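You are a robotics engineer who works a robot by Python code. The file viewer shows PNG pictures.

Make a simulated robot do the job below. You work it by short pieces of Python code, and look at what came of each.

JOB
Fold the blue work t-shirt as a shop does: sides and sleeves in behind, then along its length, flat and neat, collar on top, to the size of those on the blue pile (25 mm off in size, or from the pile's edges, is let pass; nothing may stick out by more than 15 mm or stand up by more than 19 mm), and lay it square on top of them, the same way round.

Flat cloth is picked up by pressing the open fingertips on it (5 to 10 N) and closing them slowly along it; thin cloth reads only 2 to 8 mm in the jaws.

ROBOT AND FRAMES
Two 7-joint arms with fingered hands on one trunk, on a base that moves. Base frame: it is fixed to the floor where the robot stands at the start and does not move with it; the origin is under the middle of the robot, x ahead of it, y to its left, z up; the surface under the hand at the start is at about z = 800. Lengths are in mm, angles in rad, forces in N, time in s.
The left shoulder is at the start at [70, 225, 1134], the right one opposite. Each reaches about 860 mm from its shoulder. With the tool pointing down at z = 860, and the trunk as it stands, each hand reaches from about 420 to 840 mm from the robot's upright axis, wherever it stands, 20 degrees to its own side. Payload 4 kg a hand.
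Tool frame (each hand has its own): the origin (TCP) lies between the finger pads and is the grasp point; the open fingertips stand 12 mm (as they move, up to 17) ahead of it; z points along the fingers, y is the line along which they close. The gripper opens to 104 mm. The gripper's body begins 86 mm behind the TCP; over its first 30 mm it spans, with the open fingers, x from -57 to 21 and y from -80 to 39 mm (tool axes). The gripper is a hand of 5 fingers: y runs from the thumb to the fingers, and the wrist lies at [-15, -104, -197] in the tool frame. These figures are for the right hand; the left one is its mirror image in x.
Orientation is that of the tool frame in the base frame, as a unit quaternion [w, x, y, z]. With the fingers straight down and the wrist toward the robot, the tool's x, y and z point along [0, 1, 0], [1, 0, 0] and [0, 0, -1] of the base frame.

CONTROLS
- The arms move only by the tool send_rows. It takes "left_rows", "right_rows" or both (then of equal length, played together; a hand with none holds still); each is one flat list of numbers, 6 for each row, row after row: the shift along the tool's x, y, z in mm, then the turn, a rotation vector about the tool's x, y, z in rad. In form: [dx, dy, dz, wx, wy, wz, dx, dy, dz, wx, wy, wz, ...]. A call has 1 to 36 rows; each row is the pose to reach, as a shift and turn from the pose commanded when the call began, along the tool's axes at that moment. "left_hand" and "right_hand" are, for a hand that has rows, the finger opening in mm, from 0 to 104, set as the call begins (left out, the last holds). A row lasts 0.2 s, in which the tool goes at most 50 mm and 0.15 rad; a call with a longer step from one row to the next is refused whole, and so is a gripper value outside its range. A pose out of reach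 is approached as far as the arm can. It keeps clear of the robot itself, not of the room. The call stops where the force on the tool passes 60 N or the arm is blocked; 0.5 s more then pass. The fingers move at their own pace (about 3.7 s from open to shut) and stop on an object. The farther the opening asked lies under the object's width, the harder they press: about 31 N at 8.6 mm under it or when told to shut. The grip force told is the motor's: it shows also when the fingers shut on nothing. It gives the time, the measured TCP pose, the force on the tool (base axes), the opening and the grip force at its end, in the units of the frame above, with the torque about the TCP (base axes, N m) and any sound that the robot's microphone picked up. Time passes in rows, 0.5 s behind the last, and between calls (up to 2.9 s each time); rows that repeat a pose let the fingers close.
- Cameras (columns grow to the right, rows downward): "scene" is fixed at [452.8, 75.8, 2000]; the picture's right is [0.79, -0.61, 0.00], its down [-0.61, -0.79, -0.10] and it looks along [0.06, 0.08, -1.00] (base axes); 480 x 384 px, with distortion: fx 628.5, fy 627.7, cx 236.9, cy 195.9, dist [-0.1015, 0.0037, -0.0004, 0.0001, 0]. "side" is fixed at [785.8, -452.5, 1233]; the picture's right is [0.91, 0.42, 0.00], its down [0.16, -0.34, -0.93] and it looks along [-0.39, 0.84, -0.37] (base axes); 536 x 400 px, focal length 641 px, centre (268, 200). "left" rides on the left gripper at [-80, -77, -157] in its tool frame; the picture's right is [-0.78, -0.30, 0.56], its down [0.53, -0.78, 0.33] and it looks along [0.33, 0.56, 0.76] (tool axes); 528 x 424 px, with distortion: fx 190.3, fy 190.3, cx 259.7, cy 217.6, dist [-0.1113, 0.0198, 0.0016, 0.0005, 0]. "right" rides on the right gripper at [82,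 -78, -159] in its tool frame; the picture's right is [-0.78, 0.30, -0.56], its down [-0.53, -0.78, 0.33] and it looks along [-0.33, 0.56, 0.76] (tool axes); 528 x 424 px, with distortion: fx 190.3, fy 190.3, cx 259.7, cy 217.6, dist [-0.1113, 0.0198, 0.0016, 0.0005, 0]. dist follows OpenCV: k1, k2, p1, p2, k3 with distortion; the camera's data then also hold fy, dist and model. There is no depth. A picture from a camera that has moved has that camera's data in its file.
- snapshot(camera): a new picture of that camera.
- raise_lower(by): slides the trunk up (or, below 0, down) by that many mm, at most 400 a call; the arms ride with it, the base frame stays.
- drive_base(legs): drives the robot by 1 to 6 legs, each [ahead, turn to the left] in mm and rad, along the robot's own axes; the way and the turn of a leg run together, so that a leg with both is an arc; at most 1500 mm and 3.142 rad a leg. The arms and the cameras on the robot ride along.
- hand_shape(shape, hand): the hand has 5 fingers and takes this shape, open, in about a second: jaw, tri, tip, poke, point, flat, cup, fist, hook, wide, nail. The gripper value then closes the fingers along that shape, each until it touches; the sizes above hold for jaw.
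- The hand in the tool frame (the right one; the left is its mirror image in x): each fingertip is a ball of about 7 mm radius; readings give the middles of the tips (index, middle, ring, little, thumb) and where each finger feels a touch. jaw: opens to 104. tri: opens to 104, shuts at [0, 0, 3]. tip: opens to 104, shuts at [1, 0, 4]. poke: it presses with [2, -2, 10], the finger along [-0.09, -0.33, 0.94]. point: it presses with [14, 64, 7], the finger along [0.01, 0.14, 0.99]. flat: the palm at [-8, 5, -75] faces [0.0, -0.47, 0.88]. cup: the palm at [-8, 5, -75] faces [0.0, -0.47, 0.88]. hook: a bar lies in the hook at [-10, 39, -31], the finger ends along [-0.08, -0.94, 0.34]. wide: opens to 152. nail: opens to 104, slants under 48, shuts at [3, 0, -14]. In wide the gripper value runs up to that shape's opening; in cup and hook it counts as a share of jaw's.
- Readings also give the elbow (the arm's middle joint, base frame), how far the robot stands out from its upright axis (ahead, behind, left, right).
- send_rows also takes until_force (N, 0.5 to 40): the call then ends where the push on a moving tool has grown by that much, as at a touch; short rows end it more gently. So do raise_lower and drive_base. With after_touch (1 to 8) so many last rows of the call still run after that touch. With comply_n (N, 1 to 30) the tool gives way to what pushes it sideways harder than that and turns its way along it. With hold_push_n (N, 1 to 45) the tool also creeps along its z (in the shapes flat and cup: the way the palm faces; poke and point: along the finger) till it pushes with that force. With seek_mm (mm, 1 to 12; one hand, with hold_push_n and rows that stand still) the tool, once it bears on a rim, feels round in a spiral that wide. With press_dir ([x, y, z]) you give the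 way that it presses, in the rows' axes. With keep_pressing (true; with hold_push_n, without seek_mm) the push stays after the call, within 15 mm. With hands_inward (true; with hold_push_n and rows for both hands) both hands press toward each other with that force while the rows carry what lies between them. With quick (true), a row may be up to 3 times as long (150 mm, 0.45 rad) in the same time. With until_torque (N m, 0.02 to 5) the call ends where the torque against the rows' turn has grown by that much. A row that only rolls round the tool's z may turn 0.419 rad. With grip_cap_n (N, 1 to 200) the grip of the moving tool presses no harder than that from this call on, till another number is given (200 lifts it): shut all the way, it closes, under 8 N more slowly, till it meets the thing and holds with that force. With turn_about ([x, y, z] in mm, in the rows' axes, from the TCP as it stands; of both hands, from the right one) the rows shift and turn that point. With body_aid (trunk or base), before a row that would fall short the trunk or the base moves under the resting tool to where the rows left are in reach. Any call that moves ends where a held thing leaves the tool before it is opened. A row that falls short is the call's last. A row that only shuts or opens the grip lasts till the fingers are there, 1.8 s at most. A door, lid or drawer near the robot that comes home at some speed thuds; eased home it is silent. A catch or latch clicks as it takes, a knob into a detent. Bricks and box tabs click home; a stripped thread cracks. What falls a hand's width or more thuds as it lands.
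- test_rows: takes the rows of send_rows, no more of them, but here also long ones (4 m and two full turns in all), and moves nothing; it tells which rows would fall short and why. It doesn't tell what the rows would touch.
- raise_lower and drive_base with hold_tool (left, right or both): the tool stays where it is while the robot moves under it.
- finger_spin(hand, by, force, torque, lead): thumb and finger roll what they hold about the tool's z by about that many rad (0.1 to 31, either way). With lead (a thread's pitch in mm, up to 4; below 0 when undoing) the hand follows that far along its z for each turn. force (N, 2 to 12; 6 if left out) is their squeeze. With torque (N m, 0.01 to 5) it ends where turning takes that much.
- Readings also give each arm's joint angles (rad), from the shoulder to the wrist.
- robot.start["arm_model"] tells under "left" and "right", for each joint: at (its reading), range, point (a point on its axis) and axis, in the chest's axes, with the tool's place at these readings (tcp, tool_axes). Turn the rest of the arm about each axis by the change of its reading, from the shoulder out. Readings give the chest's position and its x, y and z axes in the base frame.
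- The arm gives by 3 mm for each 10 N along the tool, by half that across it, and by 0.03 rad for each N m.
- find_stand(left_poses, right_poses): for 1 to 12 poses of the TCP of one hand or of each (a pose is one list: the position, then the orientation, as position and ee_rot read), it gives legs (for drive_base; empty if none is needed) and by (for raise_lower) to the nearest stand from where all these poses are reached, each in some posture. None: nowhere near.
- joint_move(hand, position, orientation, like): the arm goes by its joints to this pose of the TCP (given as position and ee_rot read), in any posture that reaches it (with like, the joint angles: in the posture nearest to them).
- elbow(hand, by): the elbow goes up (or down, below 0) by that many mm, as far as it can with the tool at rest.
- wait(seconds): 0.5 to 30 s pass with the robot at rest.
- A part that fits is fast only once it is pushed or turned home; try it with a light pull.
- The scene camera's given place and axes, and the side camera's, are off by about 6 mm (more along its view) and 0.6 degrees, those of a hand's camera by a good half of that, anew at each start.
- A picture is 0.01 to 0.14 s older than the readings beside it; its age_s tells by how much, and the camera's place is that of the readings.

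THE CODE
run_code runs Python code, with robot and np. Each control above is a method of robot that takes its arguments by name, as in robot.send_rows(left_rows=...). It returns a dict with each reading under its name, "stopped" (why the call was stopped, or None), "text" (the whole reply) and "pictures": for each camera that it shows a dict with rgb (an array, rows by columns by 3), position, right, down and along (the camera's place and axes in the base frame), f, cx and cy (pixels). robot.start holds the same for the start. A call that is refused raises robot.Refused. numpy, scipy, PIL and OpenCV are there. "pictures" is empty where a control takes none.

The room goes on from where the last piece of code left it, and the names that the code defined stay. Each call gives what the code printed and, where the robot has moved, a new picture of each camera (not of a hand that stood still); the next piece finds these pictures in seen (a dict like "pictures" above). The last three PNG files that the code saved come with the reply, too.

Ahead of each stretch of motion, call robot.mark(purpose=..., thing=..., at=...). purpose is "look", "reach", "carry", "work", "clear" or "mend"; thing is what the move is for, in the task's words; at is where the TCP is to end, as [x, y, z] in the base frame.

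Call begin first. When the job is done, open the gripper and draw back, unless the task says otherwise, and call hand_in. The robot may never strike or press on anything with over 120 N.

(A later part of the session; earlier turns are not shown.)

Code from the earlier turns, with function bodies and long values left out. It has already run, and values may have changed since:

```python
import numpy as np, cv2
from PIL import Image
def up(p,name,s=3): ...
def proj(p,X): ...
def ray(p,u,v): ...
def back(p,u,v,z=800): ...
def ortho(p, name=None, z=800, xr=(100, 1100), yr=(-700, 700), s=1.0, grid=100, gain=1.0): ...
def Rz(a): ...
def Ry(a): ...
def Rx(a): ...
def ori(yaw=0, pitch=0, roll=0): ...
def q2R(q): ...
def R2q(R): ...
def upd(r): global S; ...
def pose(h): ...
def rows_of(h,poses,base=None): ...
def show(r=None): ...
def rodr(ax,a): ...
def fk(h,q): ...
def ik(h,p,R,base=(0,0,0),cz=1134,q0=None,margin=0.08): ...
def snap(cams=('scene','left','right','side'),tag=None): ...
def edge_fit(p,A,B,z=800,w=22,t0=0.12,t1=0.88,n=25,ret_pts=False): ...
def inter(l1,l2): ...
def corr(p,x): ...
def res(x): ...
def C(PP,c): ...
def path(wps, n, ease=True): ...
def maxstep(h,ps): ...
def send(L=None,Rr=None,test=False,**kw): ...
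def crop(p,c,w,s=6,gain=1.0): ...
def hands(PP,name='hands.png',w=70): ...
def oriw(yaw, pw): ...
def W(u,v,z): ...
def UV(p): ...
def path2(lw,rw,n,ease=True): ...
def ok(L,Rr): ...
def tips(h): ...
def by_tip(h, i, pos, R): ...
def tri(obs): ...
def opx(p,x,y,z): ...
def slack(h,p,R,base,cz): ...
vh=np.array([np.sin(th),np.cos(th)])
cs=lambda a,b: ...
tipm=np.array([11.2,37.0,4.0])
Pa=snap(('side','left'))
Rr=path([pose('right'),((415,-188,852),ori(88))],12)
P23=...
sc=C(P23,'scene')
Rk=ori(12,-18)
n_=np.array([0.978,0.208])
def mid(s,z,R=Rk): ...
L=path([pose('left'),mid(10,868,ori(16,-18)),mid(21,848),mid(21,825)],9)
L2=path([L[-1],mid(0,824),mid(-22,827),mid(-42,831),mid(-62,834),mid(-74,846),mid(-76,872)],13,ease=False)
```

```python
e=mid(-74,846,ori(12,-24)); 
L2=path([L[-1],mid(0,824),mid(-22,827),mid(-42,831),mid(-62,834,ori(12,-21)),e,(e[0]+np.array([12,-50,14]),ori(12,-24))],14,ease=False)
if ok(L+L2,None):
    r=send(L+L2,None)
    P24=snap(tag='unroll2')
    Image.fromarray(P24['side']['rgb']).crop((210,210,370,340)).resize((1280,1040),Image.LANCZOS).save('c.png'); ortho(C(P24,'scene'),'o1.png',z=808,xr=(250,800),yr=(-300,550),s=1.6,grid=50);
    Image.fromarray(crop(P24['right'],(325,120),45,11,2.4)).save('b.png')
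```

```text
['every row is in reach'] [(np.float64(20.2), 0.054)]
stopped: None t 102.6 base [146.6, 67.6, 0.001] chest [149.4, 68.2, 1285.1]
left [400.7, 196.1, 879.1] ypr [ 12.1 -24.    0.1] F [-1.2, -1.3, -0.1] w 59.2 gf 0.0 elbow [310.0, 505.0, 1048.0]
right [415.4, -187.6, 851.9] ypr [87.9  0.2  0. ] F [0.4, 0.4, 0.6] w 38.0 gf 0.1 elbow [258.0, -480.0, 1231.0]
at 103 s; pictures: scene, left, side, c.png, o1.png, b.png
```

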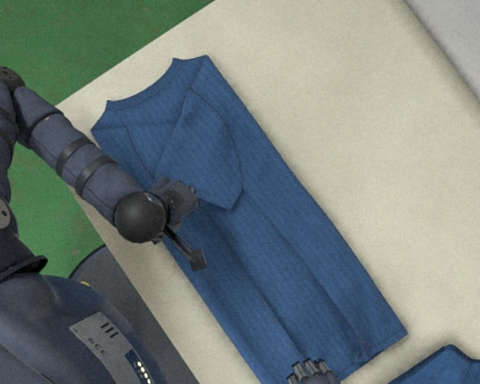

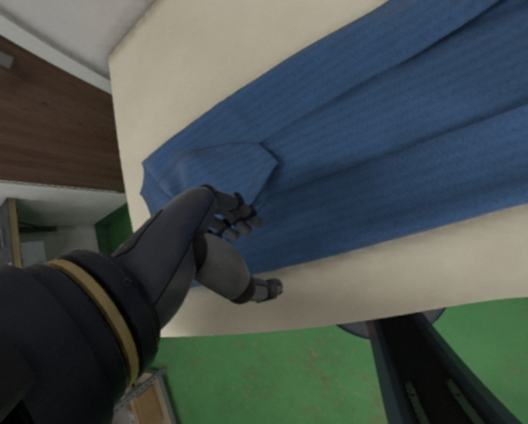

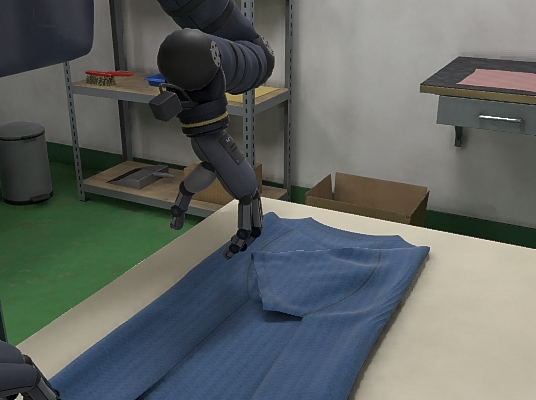

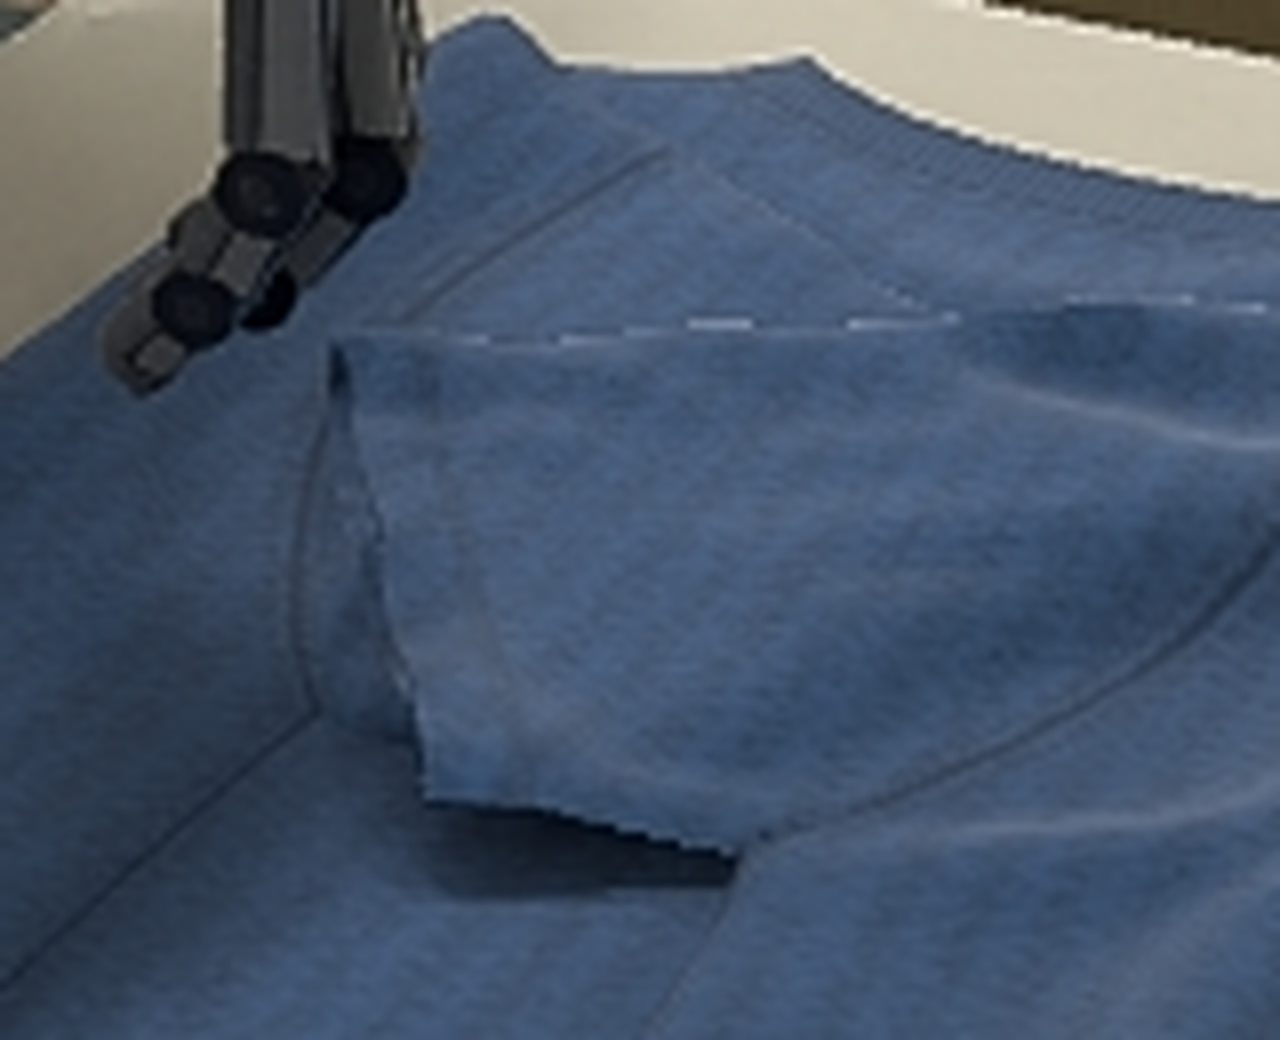

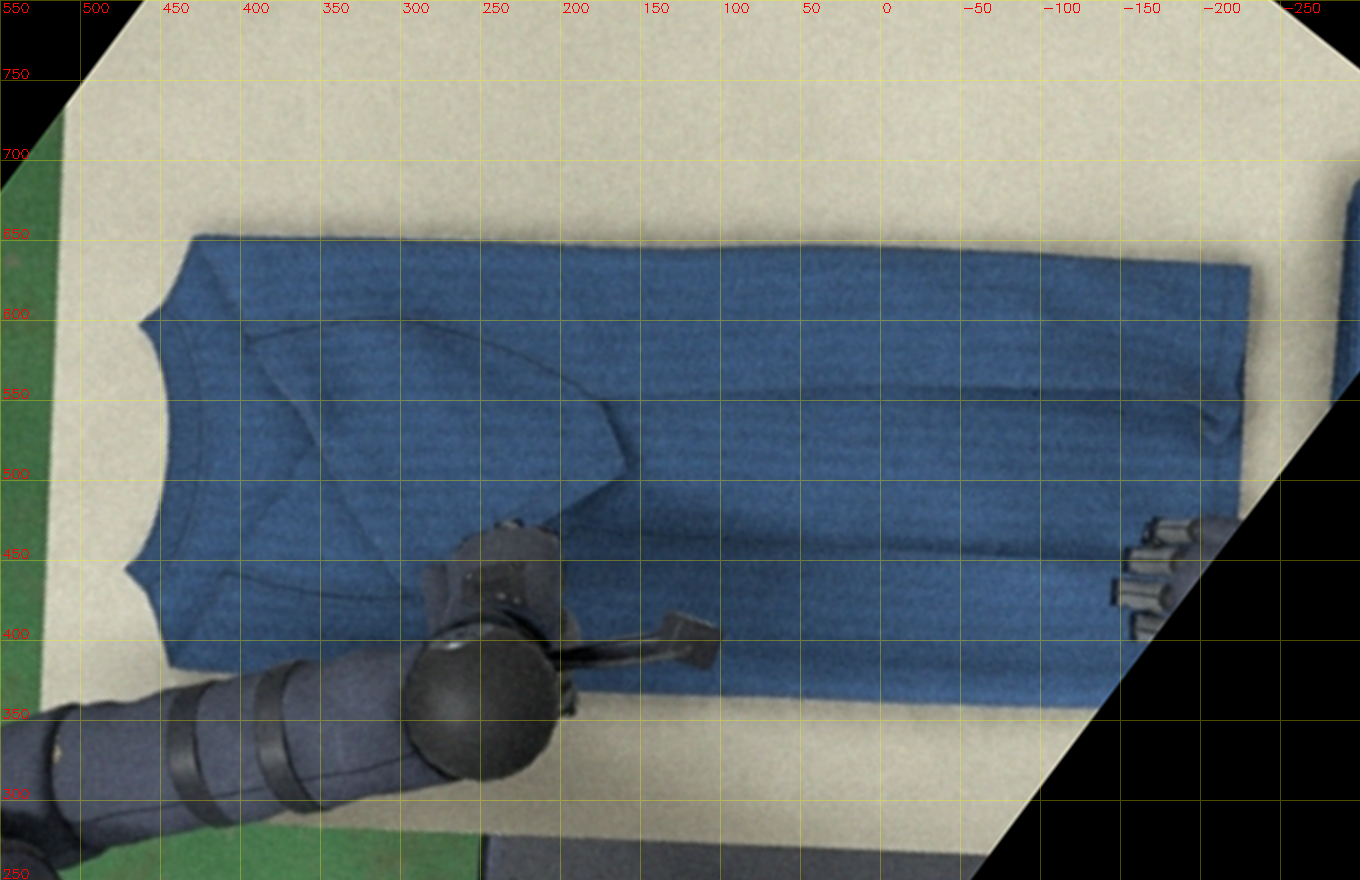

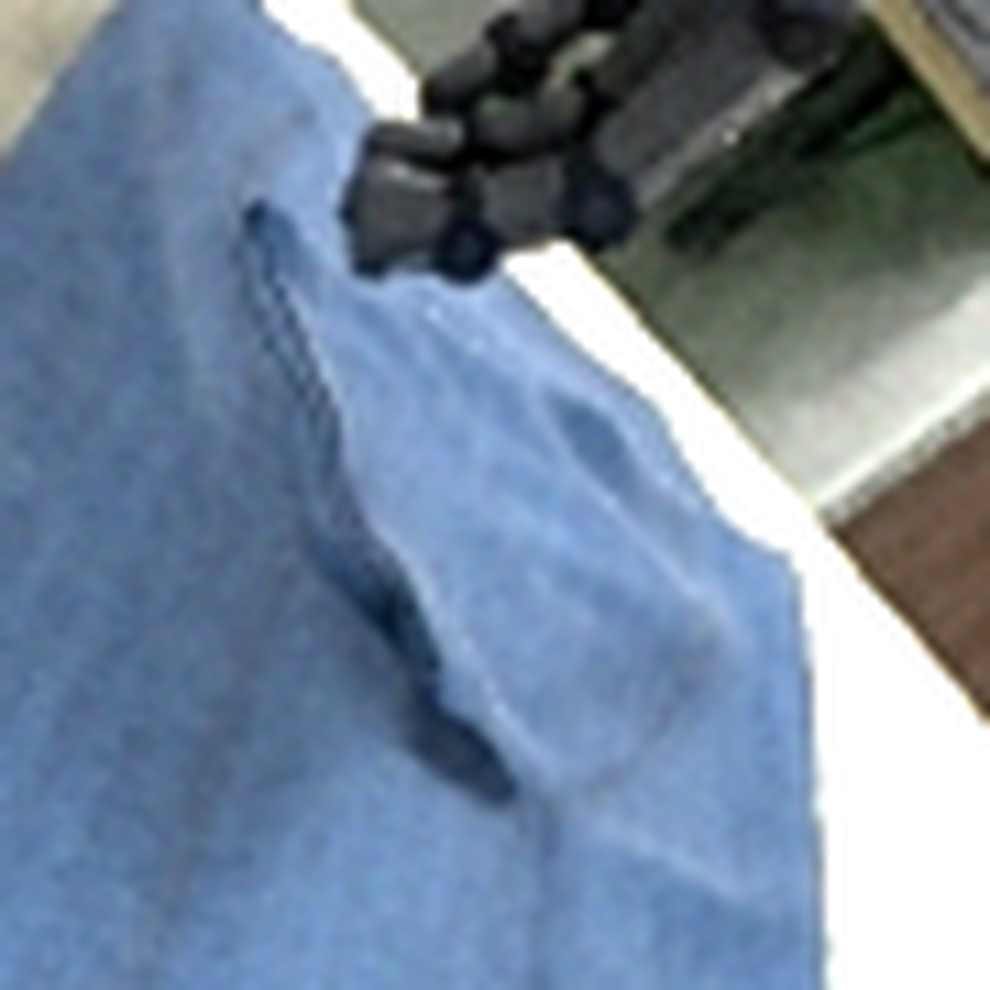

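```python
robot.mark(purpose='reach',thing='hem of the blue work t-shirt',at=[577,-191,817])
L=path([pose('left'),((520,20,895),ori(-48,-8)),((577,-191,852),ori(-92))],18)
if ok(L,None):
    r=send(L,None,left_hand=38)
    P25=snap(tag='hempre'); print(tips('left'),tips('right'))
    ortho(C(P25,'left'),'a.png',z=808,xr=(420,680),yr=(-300,-60),s=4,grid=50,gain=1.6)
    ortho(C(P25,'right'),'b.png',z=808,xr=(320,580),yr=(-300,-60),s=4,grid=50,gain=2.2)
    ortho(C(P25,'scene'),'o1.png',z=808,xr=(250,800),yr=(-300,550),s=1.6,grid=50);
```

```text
['every row is in reach'] [(np.float64(29.1), 0.15)]
stopped: None t 106.6 base [146.6, 67.6, 0.001] chest [149.3, 68.2, 1284.2]
left [575.8, -191.3, 852.0] ypr [-91.9   0.1   0. ] F [0.9, -0.9, 0.3] w 38.6 gf 0.0 elbow [477.0, 196.0, 1102.0]
right [415.3, -187.6, 852.0] ypr [87.9  0.2  0. ] F [0.1, 0.6, 0.6] w 38.0 gf 0.0 elbow [258.0, -480.0, 1231.0]
[[ 568.8 -217.4  848.6]
 [ 586.  -218.1  847.4]
 [ 602.4 -219.   852.4]
 [ 617.3 -221.4  863.6]
 [ 576.6 -165.3  848.5]] [[ 409.6 -160.4  847.5]
 [ 427.5 -161.   847.5]
 [ 444.3 -162.1  851.2]
 [ 459.6 -161.1  864.1]
 [ 414.6 -215.6  849.1]]
at 107 s; pictures: scene, left, side, a.png, b.png, o1.png
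```

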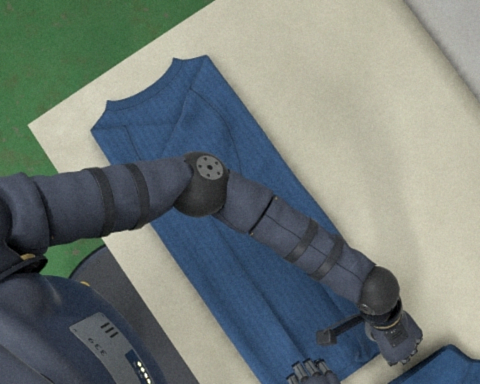

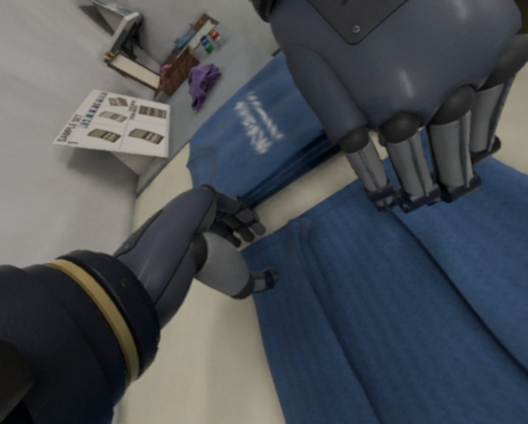

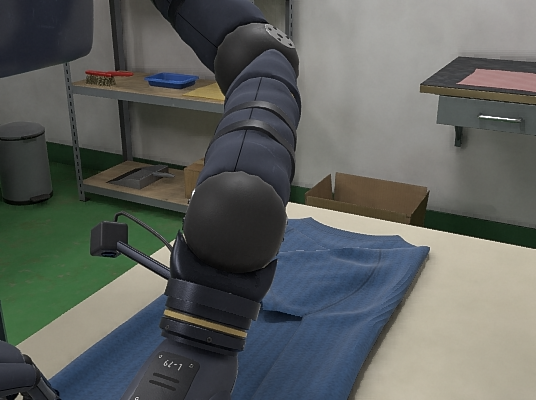

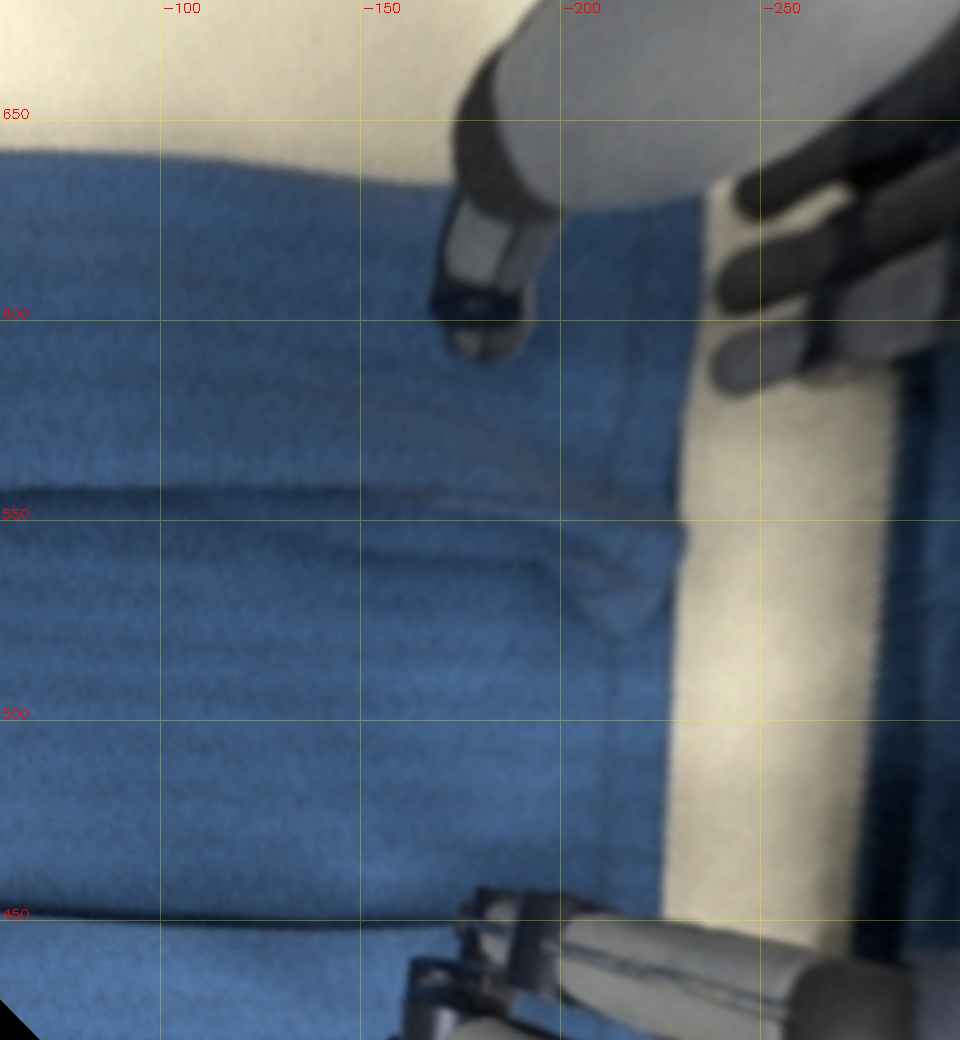

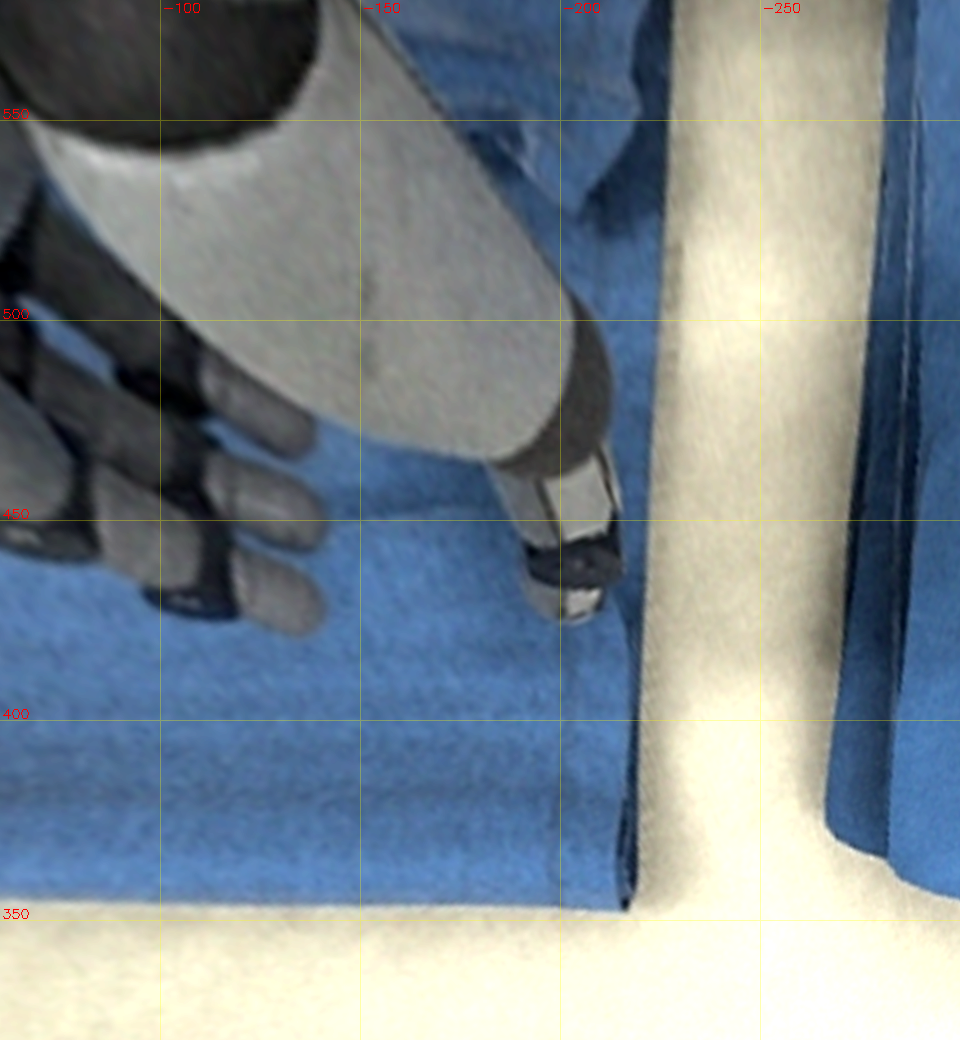

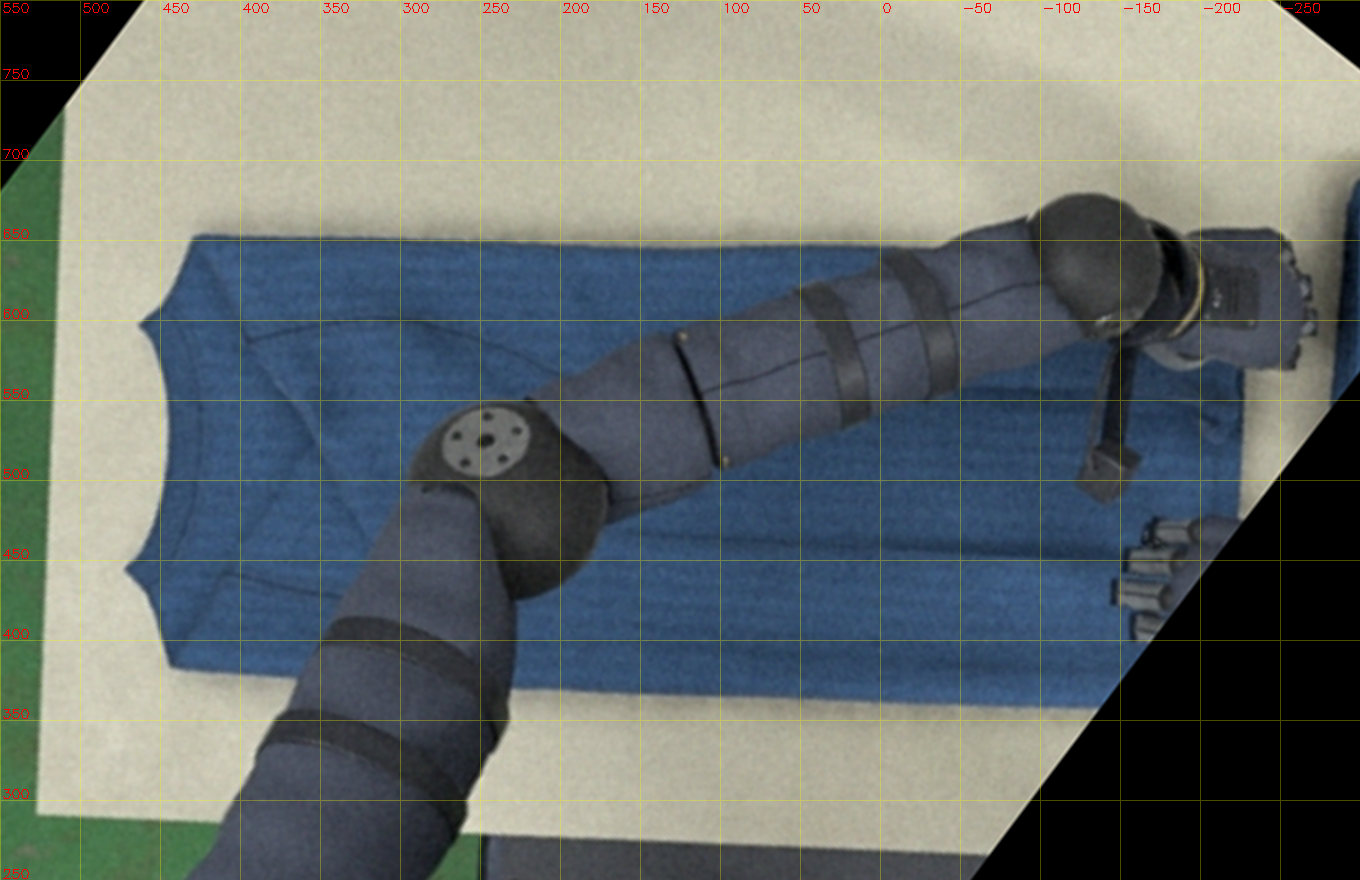

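```python
def lenpath(pl,pr,D,H,zend,lean=22):
    fr=[(0.06,0.30),(0.20,0.70),(0.36,0.93),(0.52,1.0),(0.68,0.90),(0.83,0.62),(0.94,0.29),(1.0,0.0)]
    lw=[pl];rw=[pr]
    for s,h in fr:
        for w,p0,yaw,sg in((lw,pl,-92,1),(rw,pr,88,-1)):
            z=p0[0][2]+(zend-p0[0][2])*s+H*h
            w.append((np.r_[p0[0][:2]+vh*D*s,z],ori(yaw,sg*lean*s)))
    return lw,rw
a=(np.array([577,-193,817.]),ori(-92)); b=(np.array([405,-182,817.]),ori(88))
lw,rw=lenpath(a,b,550,205,845); L,Rr=path2(lw,rw,28)
good=ok([a]+L,[b]+Rr)
if good:
    L=path([pose('left'),((577,-193,821),ori(-92))],3); Rr=path([pose('right'),((405,-182,821),ori(88))],3)
    r=send(L,Rr)
    r=upd(robot.send_rows(left_rows=[0]*6*5,right_rows=[0]*6*5,hold_push_n=7.5,keep_pressing=True)); show(r)
    r=upd(robot.send_rows(left_rows=[0]*6*2,right_rows=[0]*6*2,left_hand=0,right_hand=0,hold_push_n=7.5)); show(r); print(r['left_fingertips'],r['right_fingertips'])
    P26=snap(tag='hempinch'); hands(P26,w=100); ortho(C(P26,'scene'),'o1.png',z=806,xr=(250,800),yr=(-300,550),s=1.6,grid=50);
```

```text
['right hand would fall short: row 10, 11, 12, 13, 14, 24, 25, 26, 27, 28, 29 (row 10: joint 4 at its end (1 is at the shoulder); short by 27.0 mm and 0.017 rad; no clear posture reaches the last pose from here; with body_aid the robot looks for a place from which the rows are in reach)'] [(np.float64(35.1), 0.022), (np.float64(36.9), 0.022)]
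at 107 s; pictures: scene, side
```

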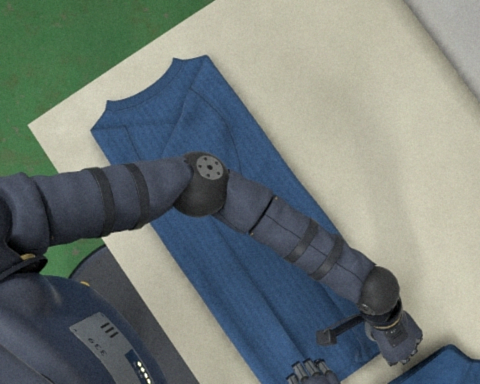

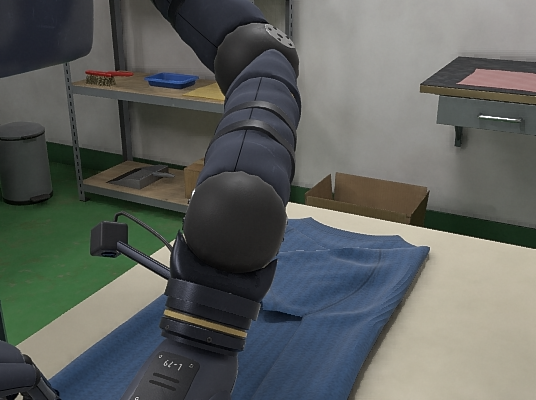

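```python
def lenpath(pl,pr,D,H,zend,leanL=20,leanR=0,out=16):
    fr=[(0.06,0.30),(0.20,0.70),(0.36,0.93),(0.52,1.0),(0.68,0.90),(0.83,0.62),(0.94,0.29),(1.0,0.0)]
    lw=[pl];rw=[pr]
    for s,h in fr:
        z=pl[0][2]+(zend-pl[0][2])*s+H*h
        lw.append((np.r_[pl[0][:2]+vh*D*s,z],ori(-92,leanL*s)))
        rw.append((np.r_[pr[0][:2]+vh*D*s,z],Ry(out*h)@ori(88,-leanR*s)))
    return lw,rw
for leanR,out in ((0,16),(0,24),(-10,20)):
    lw,rw=lenpath(a,b,550,205,845,leanR=leanR,out=out); L,Rr=path2(lw,rw,28)
    ok([a]+L,[b]+Rr)
```

```text
["right hand would fall short: row 29 (row 29: the arm would meet the robot's body; short by 7.0 mm and 0.0 rad; the last pose is in reach with the trunk moved by -200.0 mm; with body_aid the robot looks for a place from which the rows are in reach)"] [(np.float64(35.1), 0.02), (np.float64(36.9), 0.028)]
["right hand would fall short: row 29 (row 29: the arm would meet the robot's body; short by 6.0 mm and 0.017 rad; the last pose is in reach with the trunk moved by -200.0 mm; with body_aid the robot looks for a place from which the rows are in reach)"] [(np.float64(35.1), 0.02), (np.float64(36.9), 0.042)]
['every row is in reach'] [(np.float64(35.1), 0.02), (np.float64(36.9), 0.035)]
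at 107 s; pictures: scene, side
```

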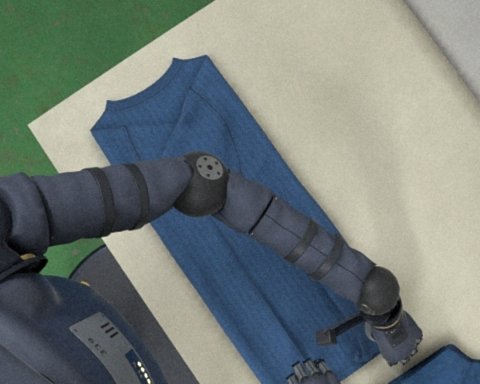

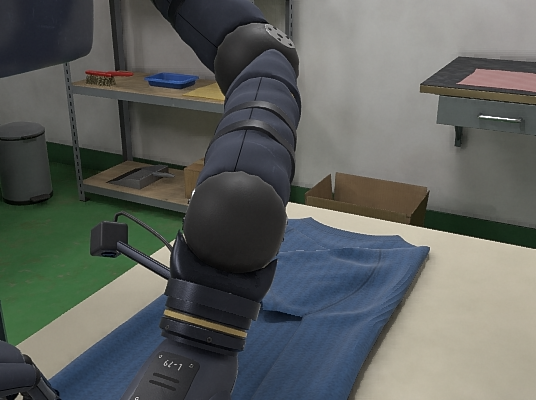

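```python
L=path([pose('left'),((577,-193,821),ori(-92))],3); Rr=path([pose('right'),((405,-182,821),ori(88))],3)
r=send(L,Rr)
r=upd(robot.send_rows(left_rows=[0]*6*5,right_rows=[0]*6*5,hold_push_n=7.5,keep_pressing=True)); show(r)
r=upd(robot.send_rows(left_rows=[0]*6*2,right_rows=[0]*6*2,left_hand=0,right_hand=0,hold_push_n=7.5)); show(r); print(r['left_fingertips'],r['right_fingertips'])
P26=snap(tag='hempinch'); hands(P26,w=90); ortho(C(P26,'scene'),'o1.png',z=806,xr=(250,800),yr=(-300,550),s=1.6,grid=50);
```

```text
stopped: None t 107.6 base [146.6, 67.6, 0.001] chest [149.3, 68.3, 1284.0]
left [577.1, -192.8, 821.2] ypr [-92.3   0.1   0. ] F [0.4, 1.2, 1.9] w 38.6 gf 0.1 elbow [465.0, 183.0, 1092.0]
right [404.9, -181.8, 821.2] ypr [87.9  0.2  0. ] F [-0.4, 0.3, 0.6] w 38.0 gf 0.0 elbow [267.0, -476.0, 1215.0]
stopped: None t 108.9 base [146.6, 67.6, 0.001] chest [148.7, 68.9, 1284.1]
left [576.5, -193.0, 815.9] ypr [-92.4   0.2   0.1] F [0.3, 0.7, 3.4] w 38.6 gf 0.2 elbow [462.0, 181.0, 1091.0]
right [404.9, -181.6, 815.9] ypr [87.9  0.1 -0.1] F [-1.2, 0.8, 6.5] w 39.1 gf 0.1 elbow [269.0, -475.0, 1212.0]
stopped: None t 111.8 base [146.6, 67.6, 0.001] chest [148.0, 69.3, 1284.0]
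left [576.1, -193.9, 816.2] ypr [-92.4   0.5   0.1] F [-0.7, 1.5, 8.5] w 0.0 gf 31.0 elbow [462.0, 179.0, 1091.0]
right [404.3, -181.5, 816.3] ypr [87.9  0.1 -0.2] F [-0.1, 0.1, 7.6] w 0.0 gf 31.1 elbow [269.0, -475.0, 1212.0]
[[-4.5, 8.0, 4.9], [12.9, 6.1, 4.8], [27.9, 1.6, 1.3], [42.8, 2.1, -11.7], [0.5, -7.9, 3.1]] [[6.1, 2.2, 4.1], [-14.5, 4.2, 3.7], [-27.9, 0.0, 0.8], [-42.9, 2.0, -12.1], [-0.3, -15.1, 3.8]]
at 113 s; pictures: scene, right, left, side, hands.png, o1.png
```

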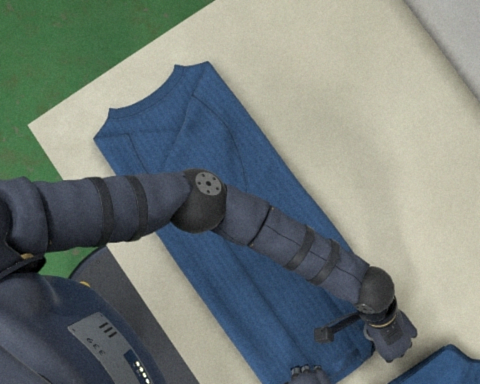

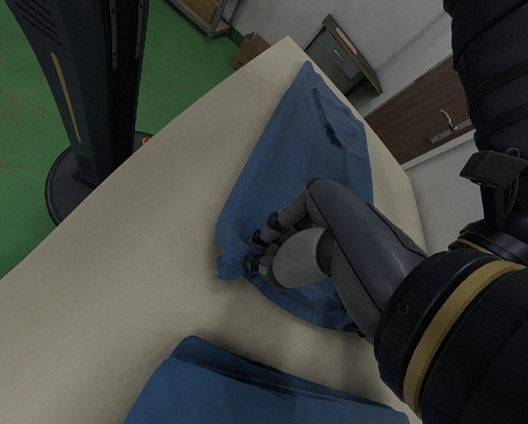

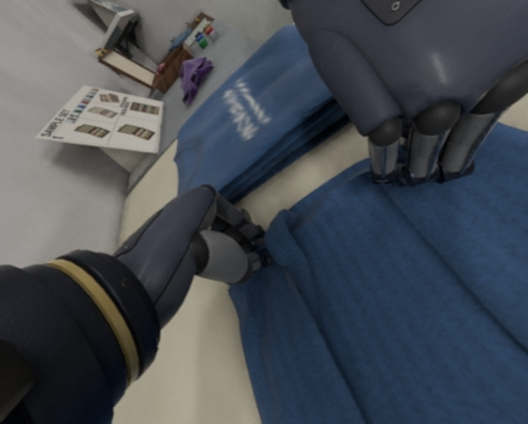

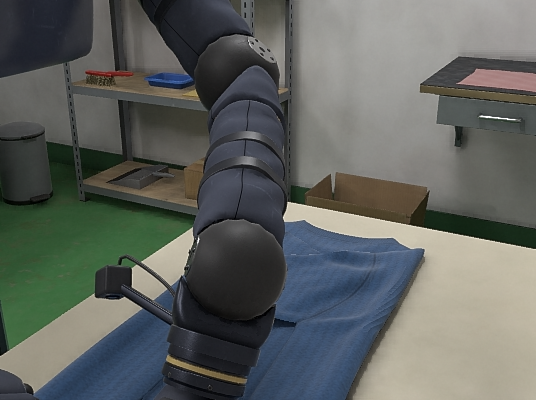

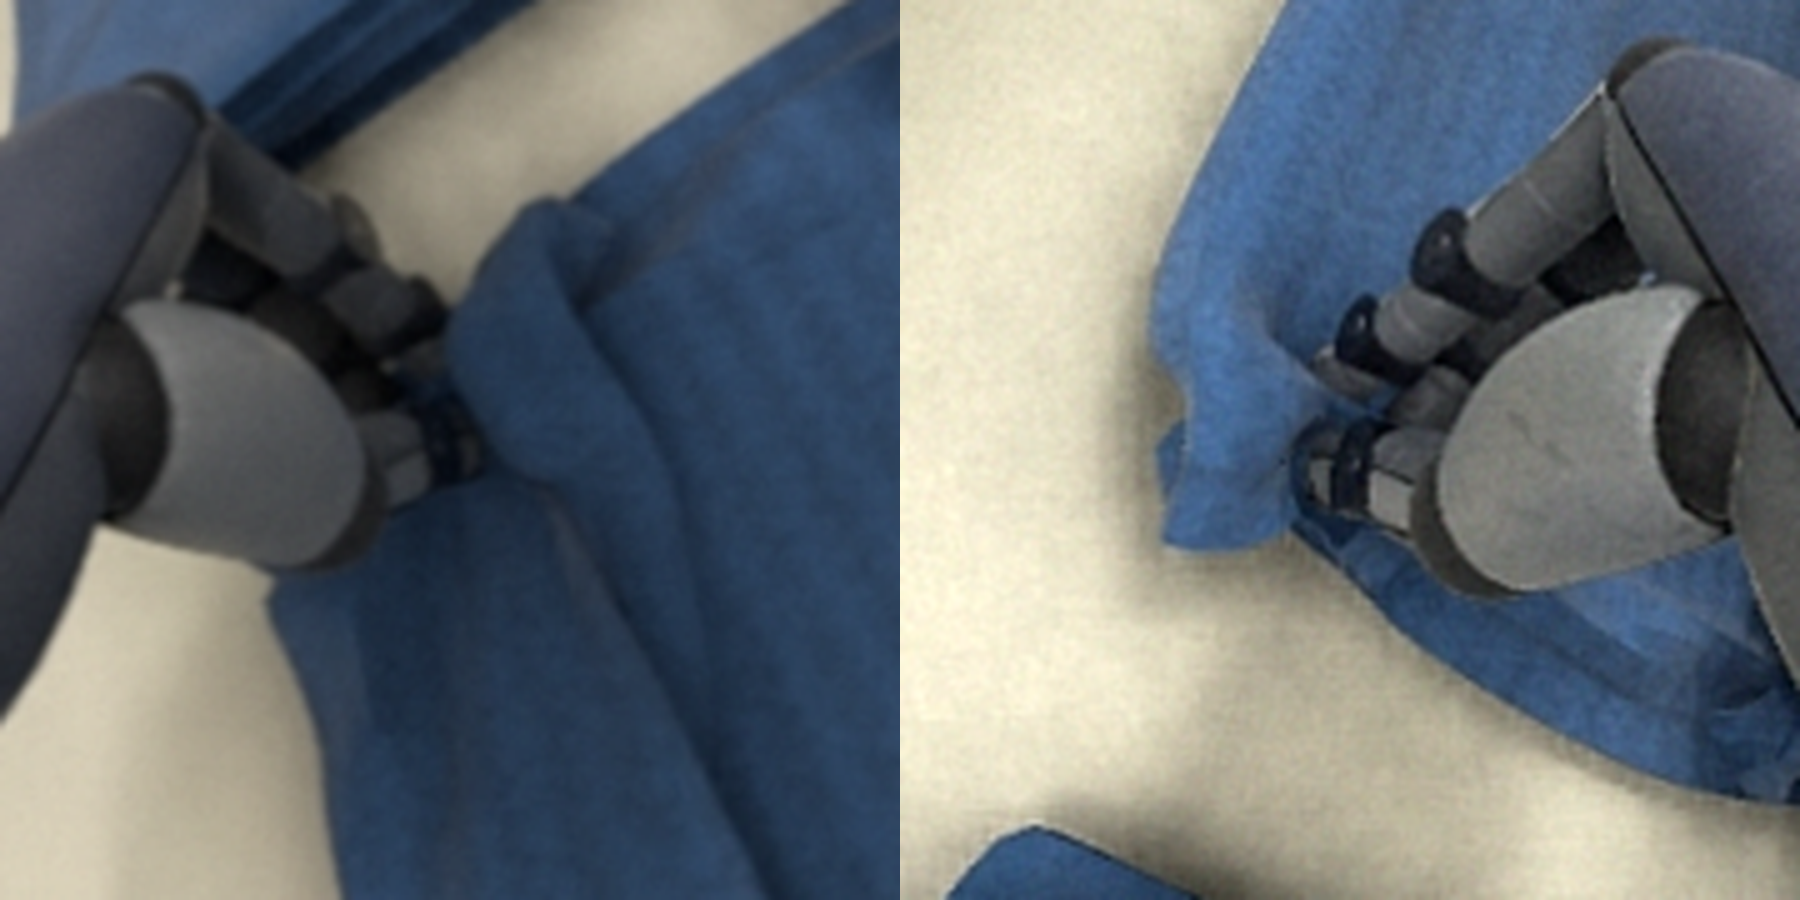

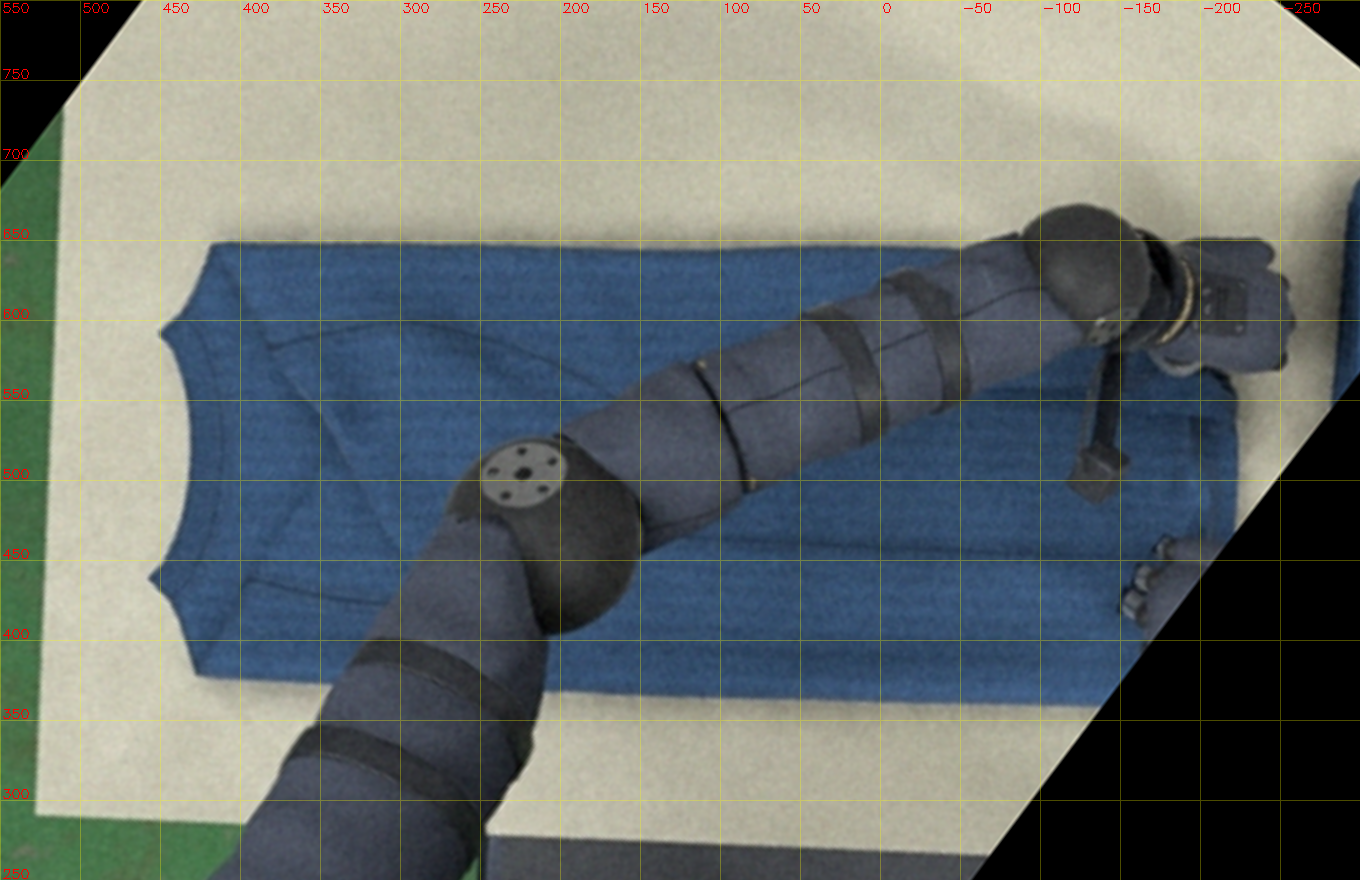

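```python
th=np.radians(1.7); uh=np.array([np.cos(th),-np.sin(th)]); vh=np.array([np.sin(th),np.cos(th)])
pl,pr=pose('left'),pose('right'); lw=[pl]; rw=[pr]
arc=[(-235,95),(-160,180),(-80,220),(0,232),(105,205),(195,142),(250,72),(268,31)]
for i,(dv,h) in enumerate(arc):
    s=(dv+275)/543; z=817+h
    lw.append((np.r_[pl[0][:2]+vh*552*s,z],ori(-92,15*s)))
    rw.append((np.r_[pr[0][:2]+vh*545*s,z],Ry(20*max(0,h-31)/200)@ori(88,14*s*s)))
L,Rr=path2(lw,rw,30)
robot.mark(purpose='work',thing='blue work t-shirt: fold along its length',at=[float(x) for x in L[-1][0]])
if ok(L,Rr):
    r=send(L[:15],Rr[:15])
    P27=snap(tag='lenmid'); up(P27['side'],'side.png',2); up(P27['right'],'right.png',2); up(P27['left'],'left.png',2)
```

```text
['every row is in reach'] [(np.float64(31.5), 0.015), (np.float64(31.1), 0.036)]
stopped: None t 116.9 base [146.6, 67.6, 0.001] chest [149.4, 67.9, 1283.7]
left [584.5, 67.5, 1046.3] ypr [-91.7   6.4  -0.2] F [-0.4, -0.1, 0.7] w 0.0 gf 30.8 elbow [475.0, 470.0, 1171.0]
right [413.6, 76.6, 1045.4] ypr [87.2  2.1 20.1] F [-1.0, 2.4, -0.9] w 0.0 gf 31.1 elbow [465.9, -343.0, 1168.0]
at 118 s; pictures: scene, right, left, side, side.png, right.png, left.png
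```

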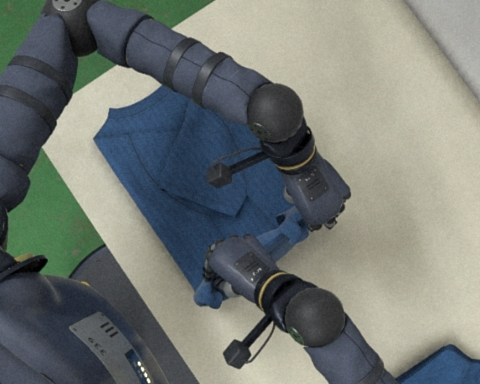

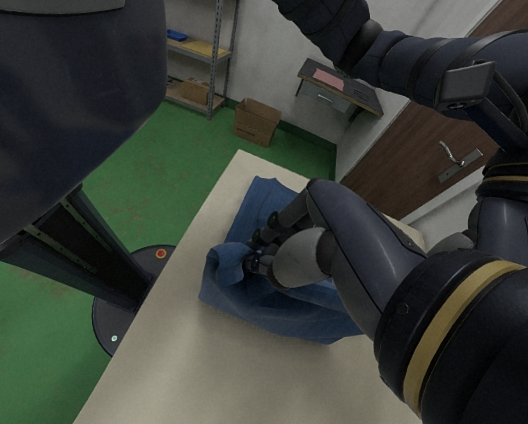

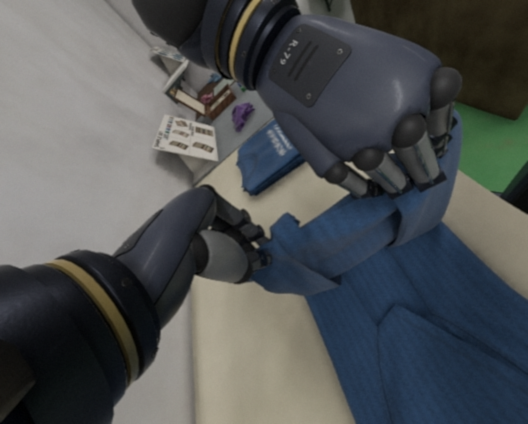

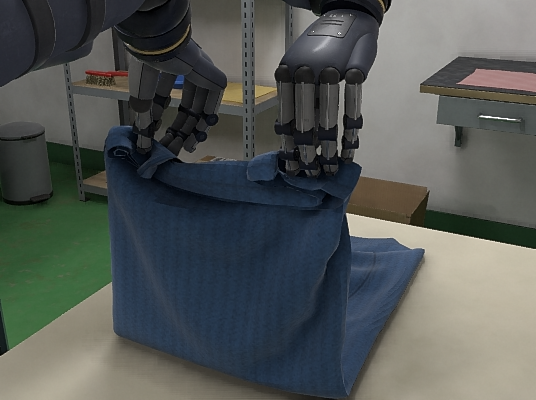

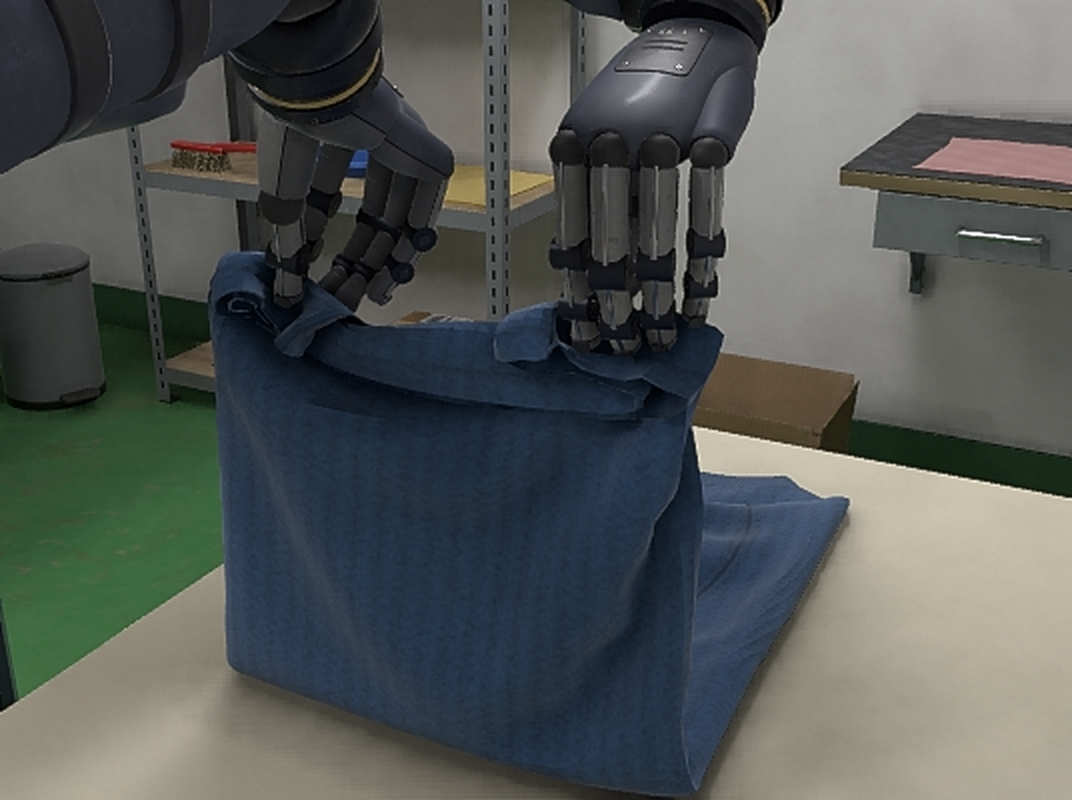

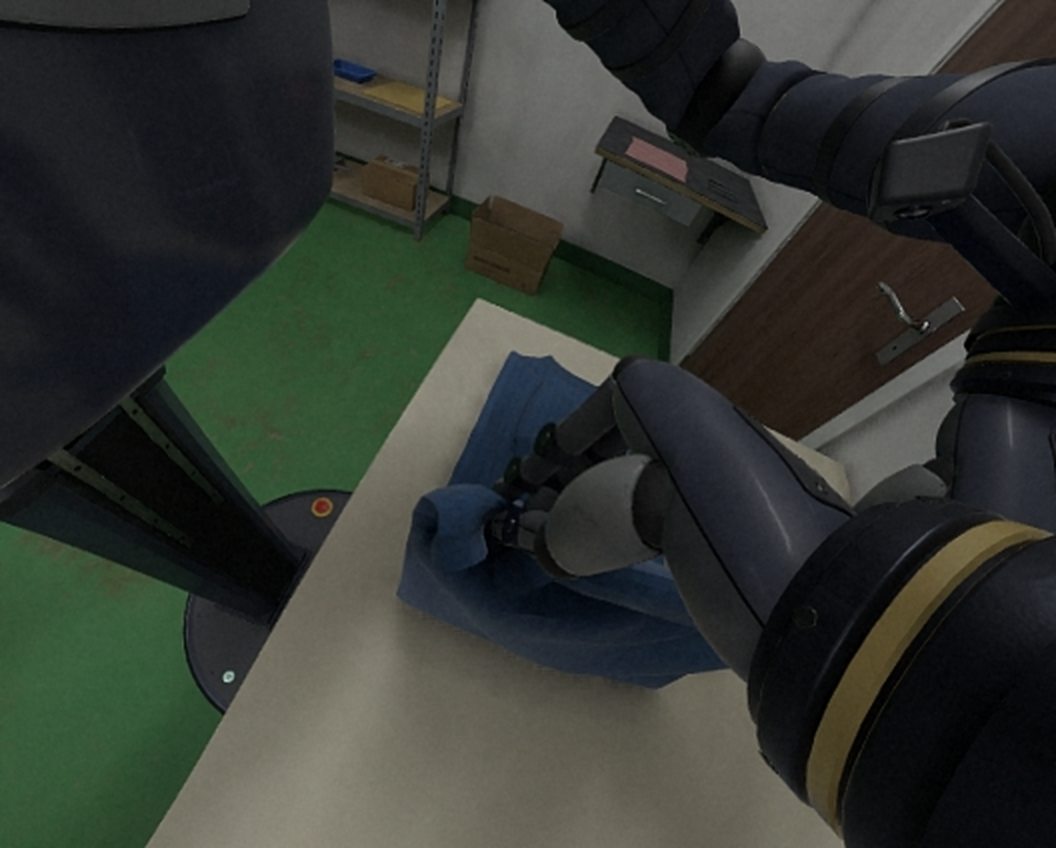

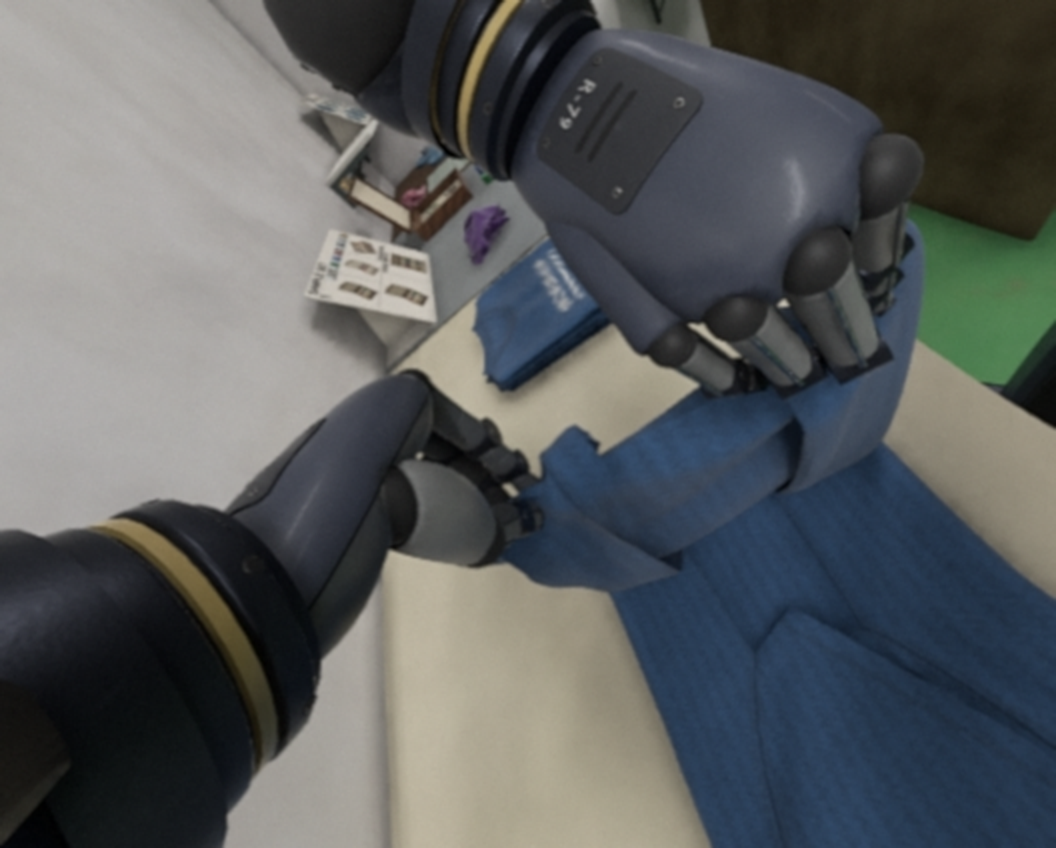

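```python
r=send(L[15:],Rr[15:])
P28=snap(tag='lenend'); up(P28['side'],'side.png',2); up(P28['left'],'left.png',2); ortho(C(P28,'scene'),'o1.png',z=812,xr=(280,750),yr=(0,550),s=2.4,grid=50);
```

```text
stopped: None t 121.5 base [146.6, 67.6, 0.001] chest [149.1, 69.0, 1284.4]
left [592.8, 357.3, 847.0] ypr [-92.4  14.9   0.3] F [-0.3, -1.9, 1.4] w 0.0 gf 31.1 elbow [333.0, 564.0, 1133.0]
right [419.9, 364.7, 848.7] ypr [87.7 14.1  0.1] F [0.5, -1.3, -1.1] w 0.0 gf 31.0 elbow [432.0, -95.0, 1039.0]
at 122 s; pictures: scene, right, left, side, side.png, left.png, o1.png
```

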